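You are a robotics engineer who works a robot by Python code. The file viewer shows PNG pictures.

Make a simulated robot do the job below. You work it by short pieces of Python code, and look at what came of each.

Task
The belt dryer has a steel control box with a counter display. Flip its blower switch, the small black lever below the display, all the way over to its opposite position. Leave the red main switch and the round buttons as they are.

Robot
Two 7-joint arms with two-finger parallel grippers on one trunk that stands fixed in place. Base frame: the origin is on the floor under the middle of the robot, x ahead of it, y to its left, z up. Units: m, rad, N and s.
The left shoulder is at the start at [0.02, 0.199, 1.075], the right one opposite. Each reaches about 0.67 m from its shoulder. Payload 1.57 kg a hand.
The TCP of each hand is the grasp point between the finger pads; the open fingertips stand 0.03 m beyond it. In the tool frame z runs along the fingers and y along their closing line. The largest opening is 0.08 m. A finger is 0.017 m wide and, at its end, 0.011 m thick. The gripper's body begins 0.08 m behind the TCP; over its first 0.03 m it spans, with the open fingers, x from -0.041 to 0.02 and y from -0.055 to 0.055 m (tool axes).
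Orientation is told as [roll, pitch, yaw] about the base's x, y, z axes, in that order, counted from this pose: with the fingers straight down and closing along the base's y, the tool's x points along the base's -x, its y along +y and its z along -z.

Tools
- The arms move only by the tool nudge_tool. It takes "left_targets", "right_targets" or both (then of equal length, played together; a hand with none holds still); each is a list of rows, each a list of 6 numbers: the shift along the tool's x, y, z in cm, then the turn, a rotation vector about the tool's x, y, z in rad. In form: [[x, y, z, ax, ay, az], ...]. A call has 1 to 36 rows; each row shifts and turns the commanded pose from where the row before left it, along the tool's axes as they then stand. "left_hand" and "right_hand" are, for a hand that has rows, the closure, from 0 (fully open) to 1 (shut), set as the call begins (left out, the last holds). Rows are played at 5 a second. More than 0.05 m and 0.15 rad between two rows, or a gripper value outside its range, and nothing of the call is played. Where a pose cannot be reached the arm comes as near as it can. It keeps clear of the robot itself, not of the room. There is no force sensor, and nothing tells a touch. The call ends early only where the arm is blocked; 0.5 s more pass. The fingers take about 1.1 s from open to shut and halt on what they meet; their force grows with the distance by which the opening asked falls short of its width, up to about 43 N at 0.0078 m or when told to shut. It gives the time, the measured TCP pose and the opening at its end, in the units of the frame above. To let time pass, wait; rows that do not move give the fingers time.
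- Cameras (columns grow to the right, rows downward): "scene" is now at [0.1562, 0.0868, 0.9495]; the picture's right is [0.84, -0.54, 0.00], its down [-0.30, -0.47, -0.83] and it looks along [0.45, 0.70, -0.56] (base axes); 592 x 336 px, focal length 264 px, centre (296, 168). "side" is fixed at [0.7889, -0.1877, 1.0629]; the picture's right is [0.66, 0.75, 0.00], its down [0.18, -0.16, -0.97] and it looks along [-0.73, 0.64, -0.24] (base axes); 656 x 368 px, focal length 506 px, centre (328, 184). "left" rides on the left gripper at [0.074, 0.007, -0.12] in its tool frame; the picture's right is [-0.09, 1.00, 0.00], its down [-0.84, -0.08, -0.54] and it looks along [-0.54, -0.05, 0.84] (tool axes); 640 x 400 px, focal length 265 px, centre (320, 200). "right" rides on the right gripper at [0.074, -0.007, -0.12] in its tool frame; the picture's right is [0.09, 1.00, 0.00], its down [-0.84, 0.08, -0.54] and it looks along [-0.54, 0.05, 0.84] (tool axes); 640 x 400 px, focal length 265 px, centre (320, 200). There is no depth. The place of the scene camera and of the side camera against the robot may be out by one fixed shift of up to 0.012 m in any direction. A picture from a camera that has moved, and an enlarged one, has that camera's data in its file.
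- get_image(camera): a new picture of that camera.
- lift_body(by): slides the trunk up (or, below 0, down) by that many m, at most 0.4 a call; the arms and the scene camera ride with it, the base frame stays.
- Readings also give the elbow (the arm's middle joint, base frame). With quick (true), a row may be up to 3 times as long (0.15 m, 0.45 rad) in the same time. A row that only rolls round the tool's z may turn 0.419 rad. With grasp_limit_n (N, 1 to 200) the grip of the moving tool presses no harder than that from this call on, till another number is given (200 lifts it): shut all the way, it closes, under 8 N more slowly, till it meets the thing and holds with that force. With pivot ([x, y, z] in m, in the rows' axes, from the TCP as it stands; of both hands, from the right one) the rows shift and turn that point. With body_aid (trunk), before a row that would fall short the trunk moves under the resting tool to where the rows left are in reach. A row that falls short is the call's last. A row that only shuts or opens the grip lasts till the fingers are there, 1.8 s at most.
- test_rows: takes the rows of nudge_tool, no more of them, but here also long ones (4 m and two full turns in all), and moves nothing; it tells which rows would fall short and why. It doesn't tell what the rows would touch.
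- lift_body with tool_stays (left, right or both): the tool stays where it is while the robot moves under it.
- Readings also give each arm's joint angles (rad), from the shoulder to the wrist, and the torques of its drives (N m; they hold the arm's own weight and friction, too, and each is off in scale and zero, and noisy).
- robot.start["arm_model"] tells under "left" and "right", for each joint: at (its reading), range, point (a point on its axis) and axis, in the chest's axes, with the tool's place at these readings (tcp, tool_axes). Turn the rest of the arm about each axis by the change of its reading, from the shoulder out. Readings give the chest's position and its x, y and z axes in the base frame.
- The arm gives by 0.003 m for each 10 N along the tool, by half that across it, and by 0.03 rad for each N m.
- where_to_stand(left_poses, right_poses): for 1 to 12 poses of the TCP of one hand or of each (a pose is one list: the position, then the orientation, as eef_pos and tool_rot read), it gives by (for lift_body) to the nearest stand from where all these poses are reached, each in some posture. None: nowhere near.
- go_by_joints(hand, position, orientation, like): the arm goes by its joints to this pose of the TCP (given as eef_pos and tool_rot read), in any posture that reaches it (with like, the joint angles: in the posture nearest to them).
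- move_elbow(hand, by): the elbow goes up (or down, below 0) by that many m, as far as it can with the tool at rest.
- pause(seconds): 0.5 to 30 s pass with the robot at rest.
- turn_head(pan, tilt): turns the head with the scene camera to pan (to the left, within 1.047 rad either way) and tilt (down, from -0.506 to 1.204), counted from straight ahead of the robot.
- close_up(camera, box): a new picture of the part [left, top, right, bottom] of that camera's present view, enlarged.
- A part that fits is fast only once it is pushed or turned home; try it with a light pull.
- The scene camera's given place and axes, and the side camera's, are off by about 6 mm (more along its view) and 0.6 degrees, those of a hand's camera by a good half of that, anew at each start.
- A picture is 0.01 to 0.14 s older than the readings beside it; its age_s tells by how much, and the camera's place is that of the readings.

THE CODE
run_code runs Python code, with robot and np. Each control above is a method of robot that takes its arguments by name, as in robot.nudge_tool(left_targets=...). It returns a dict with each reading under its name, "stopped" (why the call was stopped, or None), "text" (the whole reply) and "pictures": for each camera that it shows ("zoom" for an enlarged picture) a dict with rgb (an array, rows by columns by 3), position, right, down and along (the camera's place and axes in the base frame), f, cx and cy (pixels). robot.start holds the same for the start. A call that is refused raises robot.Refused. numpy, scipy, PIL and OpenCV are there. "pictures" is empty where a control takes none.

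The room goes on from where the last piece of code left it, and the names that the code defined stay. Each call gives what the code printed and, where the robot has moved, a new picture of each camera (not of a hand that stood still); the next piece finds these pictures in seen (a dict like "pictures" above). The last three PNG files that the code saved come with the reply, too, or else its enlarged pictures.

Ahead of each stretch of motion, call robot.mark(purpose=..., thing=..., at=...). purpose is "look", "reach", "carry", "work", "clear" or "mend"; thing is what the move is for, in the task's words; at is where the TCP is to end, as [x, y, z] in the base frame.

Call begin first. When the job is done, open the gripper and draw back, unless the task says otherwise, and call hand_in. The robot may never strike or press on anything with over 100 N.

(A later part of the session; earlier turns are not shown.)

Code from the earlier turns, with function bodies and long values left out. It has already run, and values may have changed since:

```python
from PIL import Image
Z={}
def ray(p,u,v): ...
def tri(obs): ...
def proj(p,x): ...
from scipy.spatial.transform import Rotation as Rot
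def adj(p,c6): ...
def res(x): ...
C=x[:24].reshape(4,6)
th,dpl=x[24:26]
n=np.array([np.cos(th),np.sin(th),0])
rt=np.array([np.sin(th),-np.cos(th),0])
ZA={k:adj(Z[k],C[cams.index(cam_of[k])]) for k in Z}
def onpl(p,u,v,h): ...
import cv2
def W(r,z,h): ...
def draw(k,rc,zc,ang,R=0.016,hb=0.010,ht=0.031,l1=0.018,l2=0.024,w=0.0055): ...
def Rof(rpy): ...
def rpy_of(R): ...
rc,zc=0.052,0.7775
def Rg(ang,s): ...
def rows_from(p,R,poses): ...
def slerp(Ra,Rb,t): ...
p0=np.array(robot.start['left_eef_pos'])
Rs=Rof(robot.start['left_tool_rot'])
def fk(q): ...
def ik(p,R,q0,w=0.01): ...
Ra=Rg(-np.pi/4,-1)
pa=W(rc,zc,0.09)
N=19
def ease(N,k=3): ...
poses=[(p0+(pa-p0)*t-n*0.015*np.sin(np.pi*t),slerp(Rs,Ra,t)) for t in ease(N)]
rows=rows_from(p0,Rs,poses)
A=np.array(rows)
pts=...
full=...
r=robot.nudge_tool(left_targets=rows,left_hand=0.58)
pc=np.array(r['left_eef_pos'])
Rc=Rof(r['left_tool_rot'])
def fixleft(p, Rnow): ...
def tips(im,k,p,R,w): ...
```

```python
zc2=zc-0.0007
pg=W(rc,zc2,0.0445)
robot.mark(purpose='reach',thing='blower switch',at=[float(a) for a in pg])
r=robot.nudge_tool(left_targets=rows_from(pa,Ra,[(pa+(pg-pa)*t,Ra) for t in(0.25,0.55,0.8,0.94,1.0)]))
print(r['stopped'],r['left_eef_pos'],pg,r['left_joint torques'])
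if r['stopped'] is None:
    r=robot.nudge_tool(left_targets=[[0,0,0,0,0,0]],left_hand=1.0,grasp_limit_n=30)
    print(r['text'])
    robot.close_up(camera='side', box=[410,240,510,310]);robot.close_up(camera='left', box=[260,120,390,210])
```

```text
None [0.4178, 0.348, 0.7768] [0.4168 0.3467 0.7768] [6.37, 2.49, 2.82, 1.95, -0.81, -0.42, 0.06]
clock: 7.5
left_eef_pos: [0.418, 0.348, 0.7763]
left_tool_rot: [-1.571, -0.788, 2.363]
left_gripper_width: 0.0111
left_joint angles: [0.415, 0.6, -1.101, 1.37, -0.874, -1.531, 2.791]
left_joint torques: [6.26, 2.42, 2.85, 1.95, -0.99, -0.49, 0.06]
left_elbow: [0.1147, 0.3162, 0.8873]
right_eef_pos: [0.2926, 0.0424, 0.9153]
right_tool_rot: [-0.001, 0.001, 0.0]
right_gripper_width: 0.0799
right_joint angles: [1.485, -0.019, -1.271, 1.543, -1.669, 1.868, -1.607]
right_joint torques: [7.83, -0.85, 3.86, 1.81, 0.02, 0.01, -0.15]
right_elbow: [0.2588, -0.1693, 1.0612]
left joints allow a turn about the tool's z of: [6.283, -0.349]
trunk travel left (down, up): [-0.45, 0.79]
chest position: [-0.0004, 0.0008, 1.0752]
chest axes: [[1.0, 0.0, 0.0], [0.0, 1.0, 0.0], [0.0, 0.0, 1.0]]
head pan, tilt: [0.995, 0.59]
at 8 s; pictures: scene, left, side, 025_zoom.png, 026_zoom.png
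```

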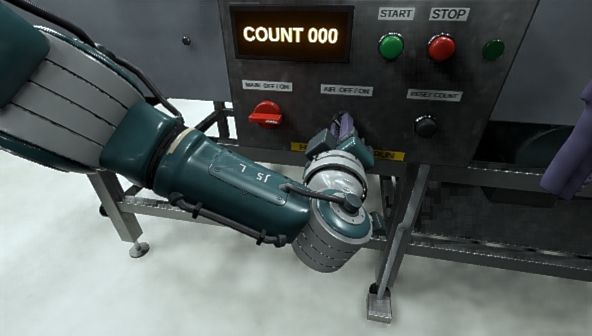

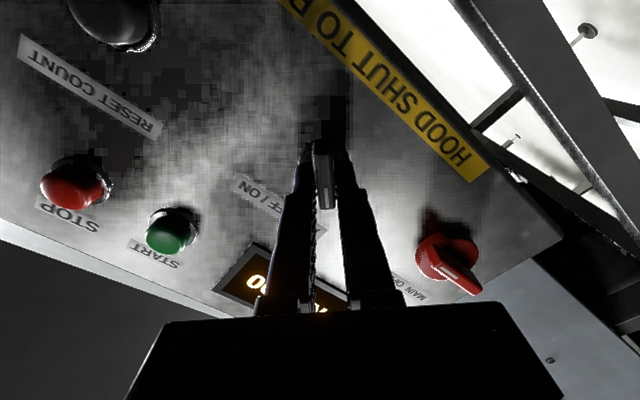

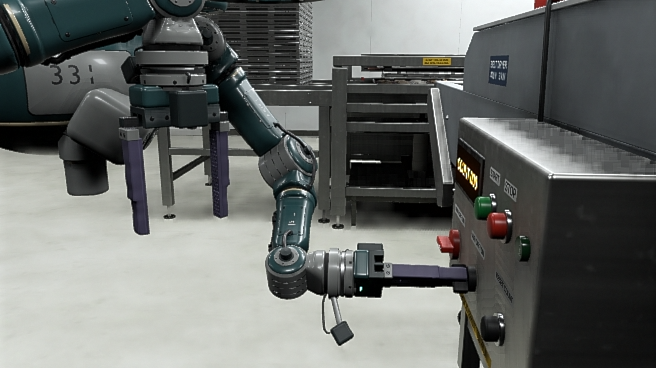

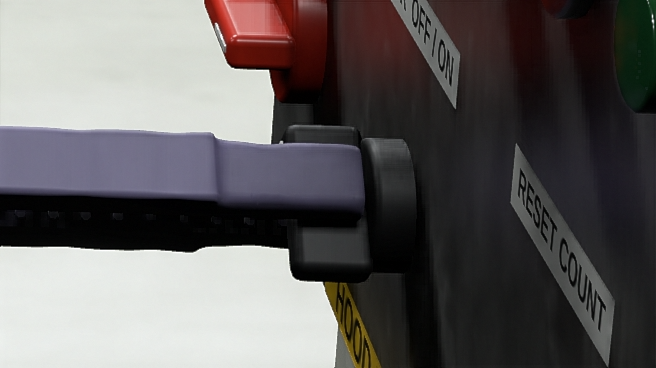

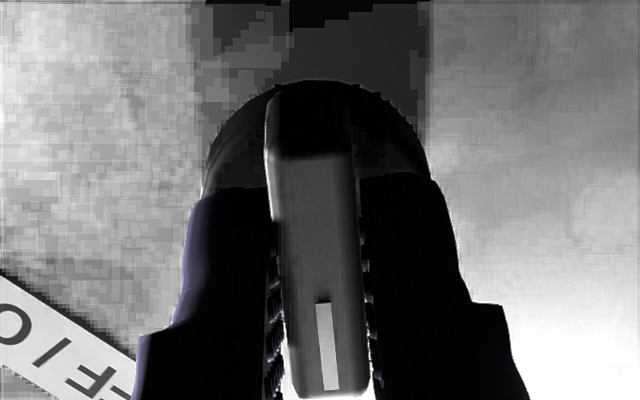

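```python
robot.mark(purpose='work',thing='blower switch',at=[float(a) for a in pg])
d=np.array([0.5,1,1,1,1,1,1,1,1,0.8,0.5,0.3]);d=d/d.sum()*np.pi/2
r=robot.nudge_tool(left_targets=[[0,0,0,0,0,float(a)] for a in d])
print(r['text'])
Rc=Rof(r['left_tool_rot']);print('turned',np.degrees(Rot.from_matrix(Ra.T@Rc).as_rotvec()))
robot.close_up(camera='scene', box=[305,100,385,160]);robot.close_up(camera='left', box=[260,120,390,210])
```

```text
clock: 10.3
left_eef_pos: [0.418, 0.347, 0.7766]
left_tool_rot: [1.573, -0.786, -0.786]
left_gripper_width: 0.0111
left_joint angles: [0.579, 0.648, -1.379, 1.372, -0.703, -1.634, 1.326]
left_joint torques: [6.12, 3.66, 3.08, 0.16, -0.43, -1.41, -0.14]
left_elbow: [0.1376, 0.323, 0.9027]
right_eef_pos: [0.2935, 0.0398, 0.9143]
right_tool_rot: [-0.001, 0.001, 0.0]
right_gripper_width: 0.0799
right_joint angles: [1.487, -0.019, -1.271, 1.541, -1.669, 1.869, -1.607]
right_joint torques: [7.67, -0.7, 3.75, 1.72, 0.01, -0.01, -0.16]
right_elbow: [0.2588, -0.1693, 1.0612]
left joints allow a turn about the tool's z of: [4.887, -1.92]
trunk travel left (down, up): [-0.45, 0.79]
chest position: [0.0001, -0.0003, 1.074]
chest axes: [[1.0, 0.0, 0.0004], [0.0, 1.0, -0.0007], [-0.0004, 0.0007, 1.0]]
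head pan, tilt: [0.995, 0.59]
turned [ 0.2258 -0.099  89.9652]
at 10 s; pictures: scene, left, side, 029_zoom.png, 030_zoom.png
```

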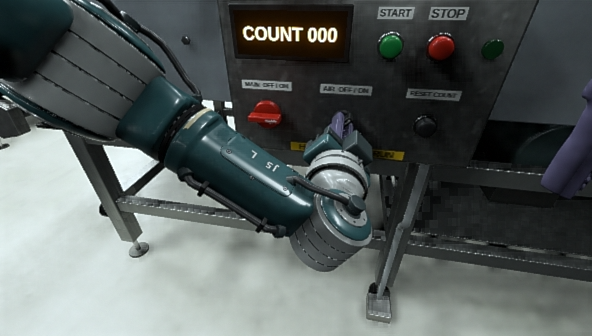

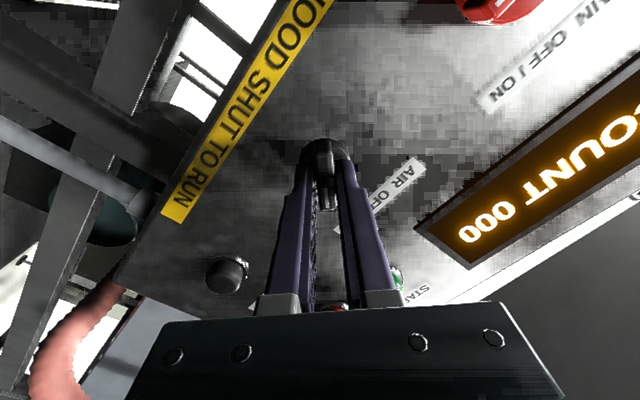

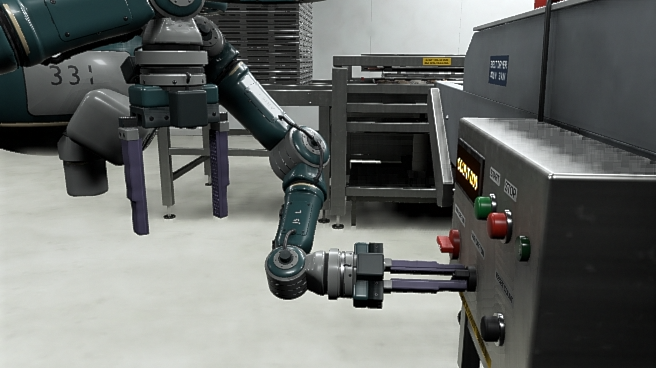

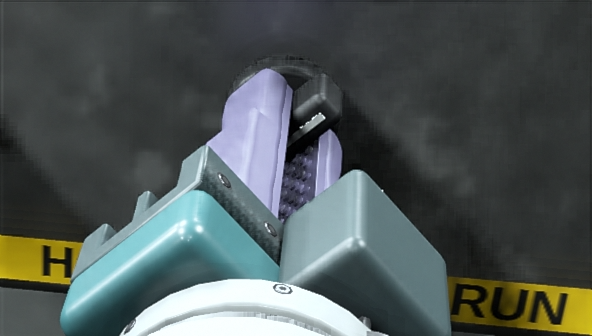

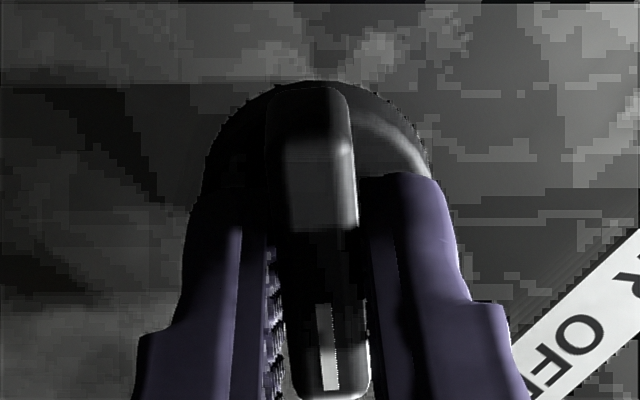

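```python
r=robot.nudge_tool(left_targets=[[0,0,0,0,0,0.04],[0,0,0,0,0,0.03]])
print(r['text'])
Rc=Rof(r['left_tool_rot']);print('turned',np.degrees(Rot.from_matrix(Ra.T@Rc).as_rotvec()))
robot.close_up(camera='scene', box=[305,100,385,160]);robot.close_up(camera='left', box=[260,120,390,210])
```

```text
clock: 11.0
left_eef_pos: [0.4181, 0.3469, 0.7769]
left_tool_rot: [1.567, -0.738, -0.784]
left_gripper_width: 0.0116
left_joint angles: [0.583, 0.648, -1.382, 1.377, -0.695, -1.639, 1.276]
left_joint torques: [6.44, 3.23, 2.52, -0.17, -0.69, -1.52, -0.67]
left_elbow: [0.1362, 0.3224, 0.9038]
right_eef_pos: [0.2938, 0.0401, 0.9144]
right_tool_rot: [-0.001, 0.0, 0.0]
right_gripper_width: 0.0799
right_joint angles: [1.487, -0.019, -1.271, 1.541, -1.669, 1.869, -1.607]
right_joint torques: [7.86, -0.67, 3.92, 1.6, 0.03, 0.02, -0.16]
right_elbow: [0.2588, -0.1693, 1.0612]
left joints allow a turn about the tool's z of: [4.887, -1.92]
trunk travel left (down, up): [-0.45, 0.79]
chest position: [0.0004, -0.0, 1.074]
chest axes: [[1.0, 0.0, 0.0007], [0.0, 1.0, -0.0004], [-0.0007, 0.0004, 1.0]]
head pan, tilt: [0.995, 0.59]
turned [ 0.3669  0.1713 92.7156]
at 11 s; pictures: scene, side, 033_zoom.png, 034_zoom.png
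```

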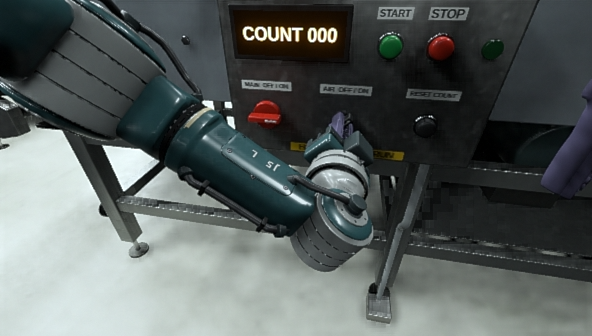

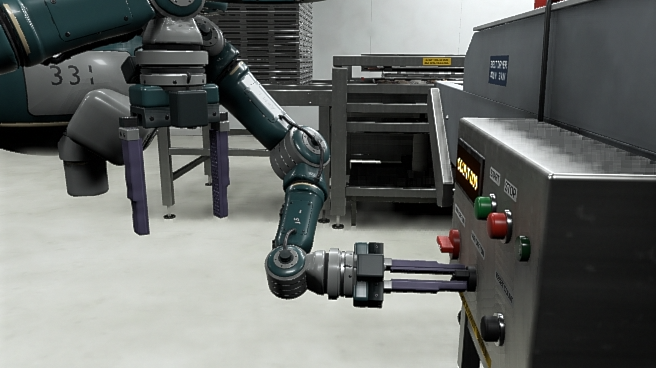

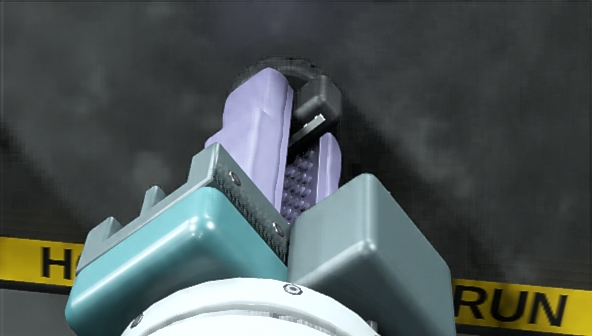

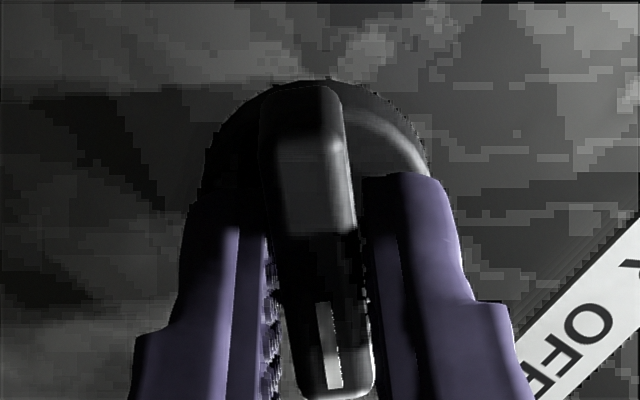

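```python
pe=W(rc,zc2,0.135)
robot.mark(purpose='clear',thing='blower switch',at=[float(a) for a in pe])
r=robot.nudge_tool(left_targets=[[0,0,0,0,0,0]],left_hand=0.55)
print(r['stopped'],r['left_gripper_width'],r['clock'])
if r['left_gripper_width']>0.025:
    r=robot.nudge_tool(left_targets=[[0,0,-a,0,0,0] for a in(0.8,1.7,2.2,2.2,1.5,0.65)],left_hand=0.0)
    print(r['text'])
Z['f1']=robot.close_up(camera='scene', box=[215,0,525,175])['pictures']['zoom']
Z['f2']=robot.close_up(camera='left', box=[260,80,390,170])['pictures']['zoom']
Z['f3']=robot.close_up(camera='scene', box=[318,100,374,145])['pictures']['zoom']
```

```text
None 0.0356 11.9
clock: 13.5
left_eef_pos: [0.3531, 0.2822, 0.7758]
left_tool_rot: [1.566, -0.712, -0.776]
left_gripper_width: 0.0799
left_joint angles: [0.401, 0.564, -1.353, 1.599, -0.878, -1.894, 1.119]
left_joint torques: [5.72, 0.96, 2.19, 1.66, -0.88, -0.48, 0.05]
left_elbow: [0.1103, 0.3046, 0.8775]
right_eef_pos: [0.2927, 0.0419, 0.9146]
right_tool_rot: [-0.001, 0.001, 0.0]
right_gripper_width: 0.0799
right_joint angles: [1.484, -0.019, -1.272, 1.543, -1.67, 1.868, -1.607]
right_joint torques: [7.77, -0.39, 3.95, 1.94, 0.01, 0.03, -0.15]
right_elbow: [0.2576, -0.1671, 1.063]
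left joints allow a turn about the tool's z of: [4.189, -2.094]
trunk travel left (down, up): [-0.45, 0.79]
chest position: [0.0003, -0.0002, 1.0749]
chest axes: [[1.0, 0.0, -0.0001], [0.0, 1.0, -0.0001], [0.0001, 0.0001, 1.0]]
head pan, tilt: [0.995, 0.59]
at 14 s; pictures: scene, left, side, 038_zoom.png, 039_zoom.png, 040_zoom.png
```

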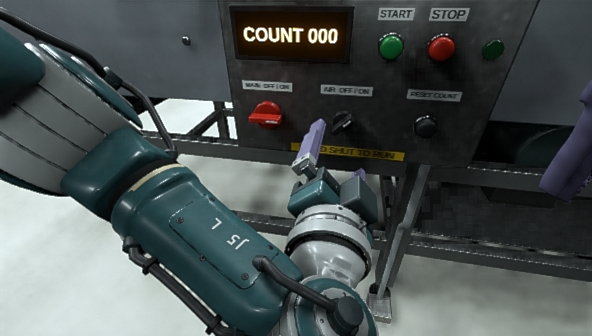

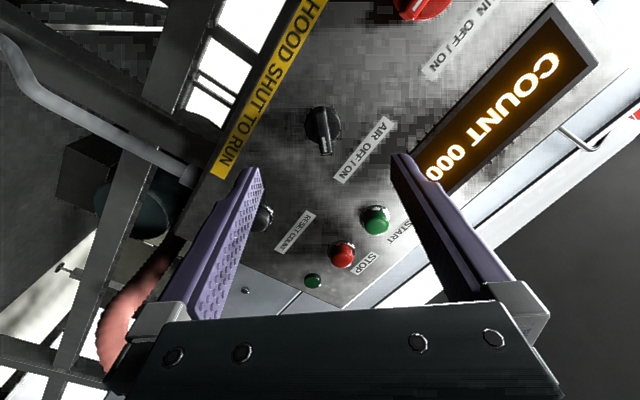

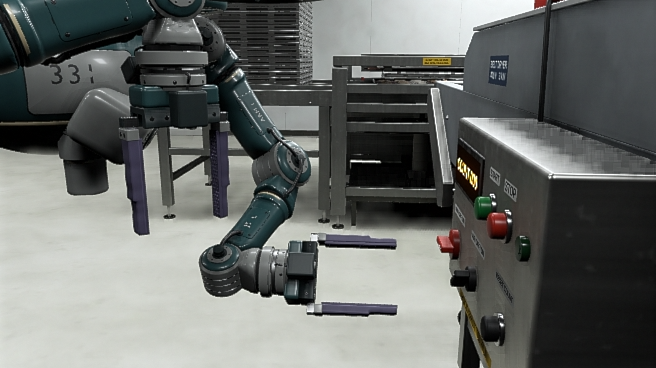

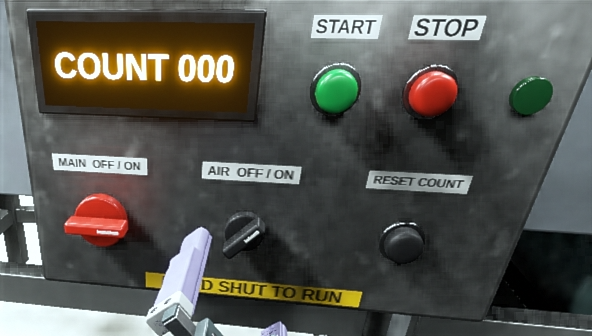

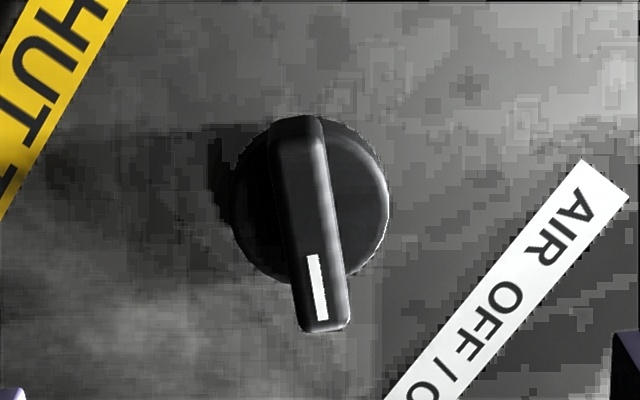

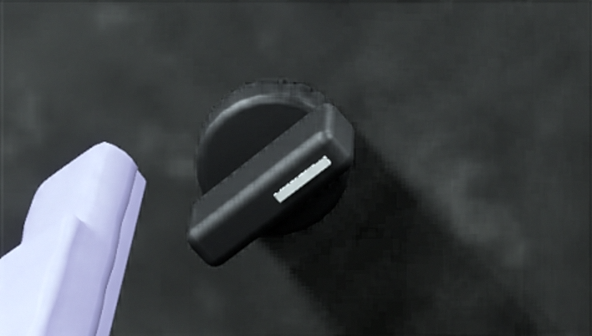

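```python
p=adj(Z['f3'],C[0]);a=onpl(p,277,198,0.031);b=onpl(p,329,160,0.031)
print('angle now',np.degrees(np.arctan2(*(b-a)[:2])))
a=onpl(ZA['scene'],260,195,0.031);b=onpl(ZA['scene'],219,150,0.031)
print('angle before',np.degrees(np.arctan2(*(b-a)[:2])))
```

```text
angle now 45.84463573159458
angle before -44.97089764951479
at 14 s; pictures: none, as the robot has not moved
```

Request:
hand_in()

```text
Handed in.
```

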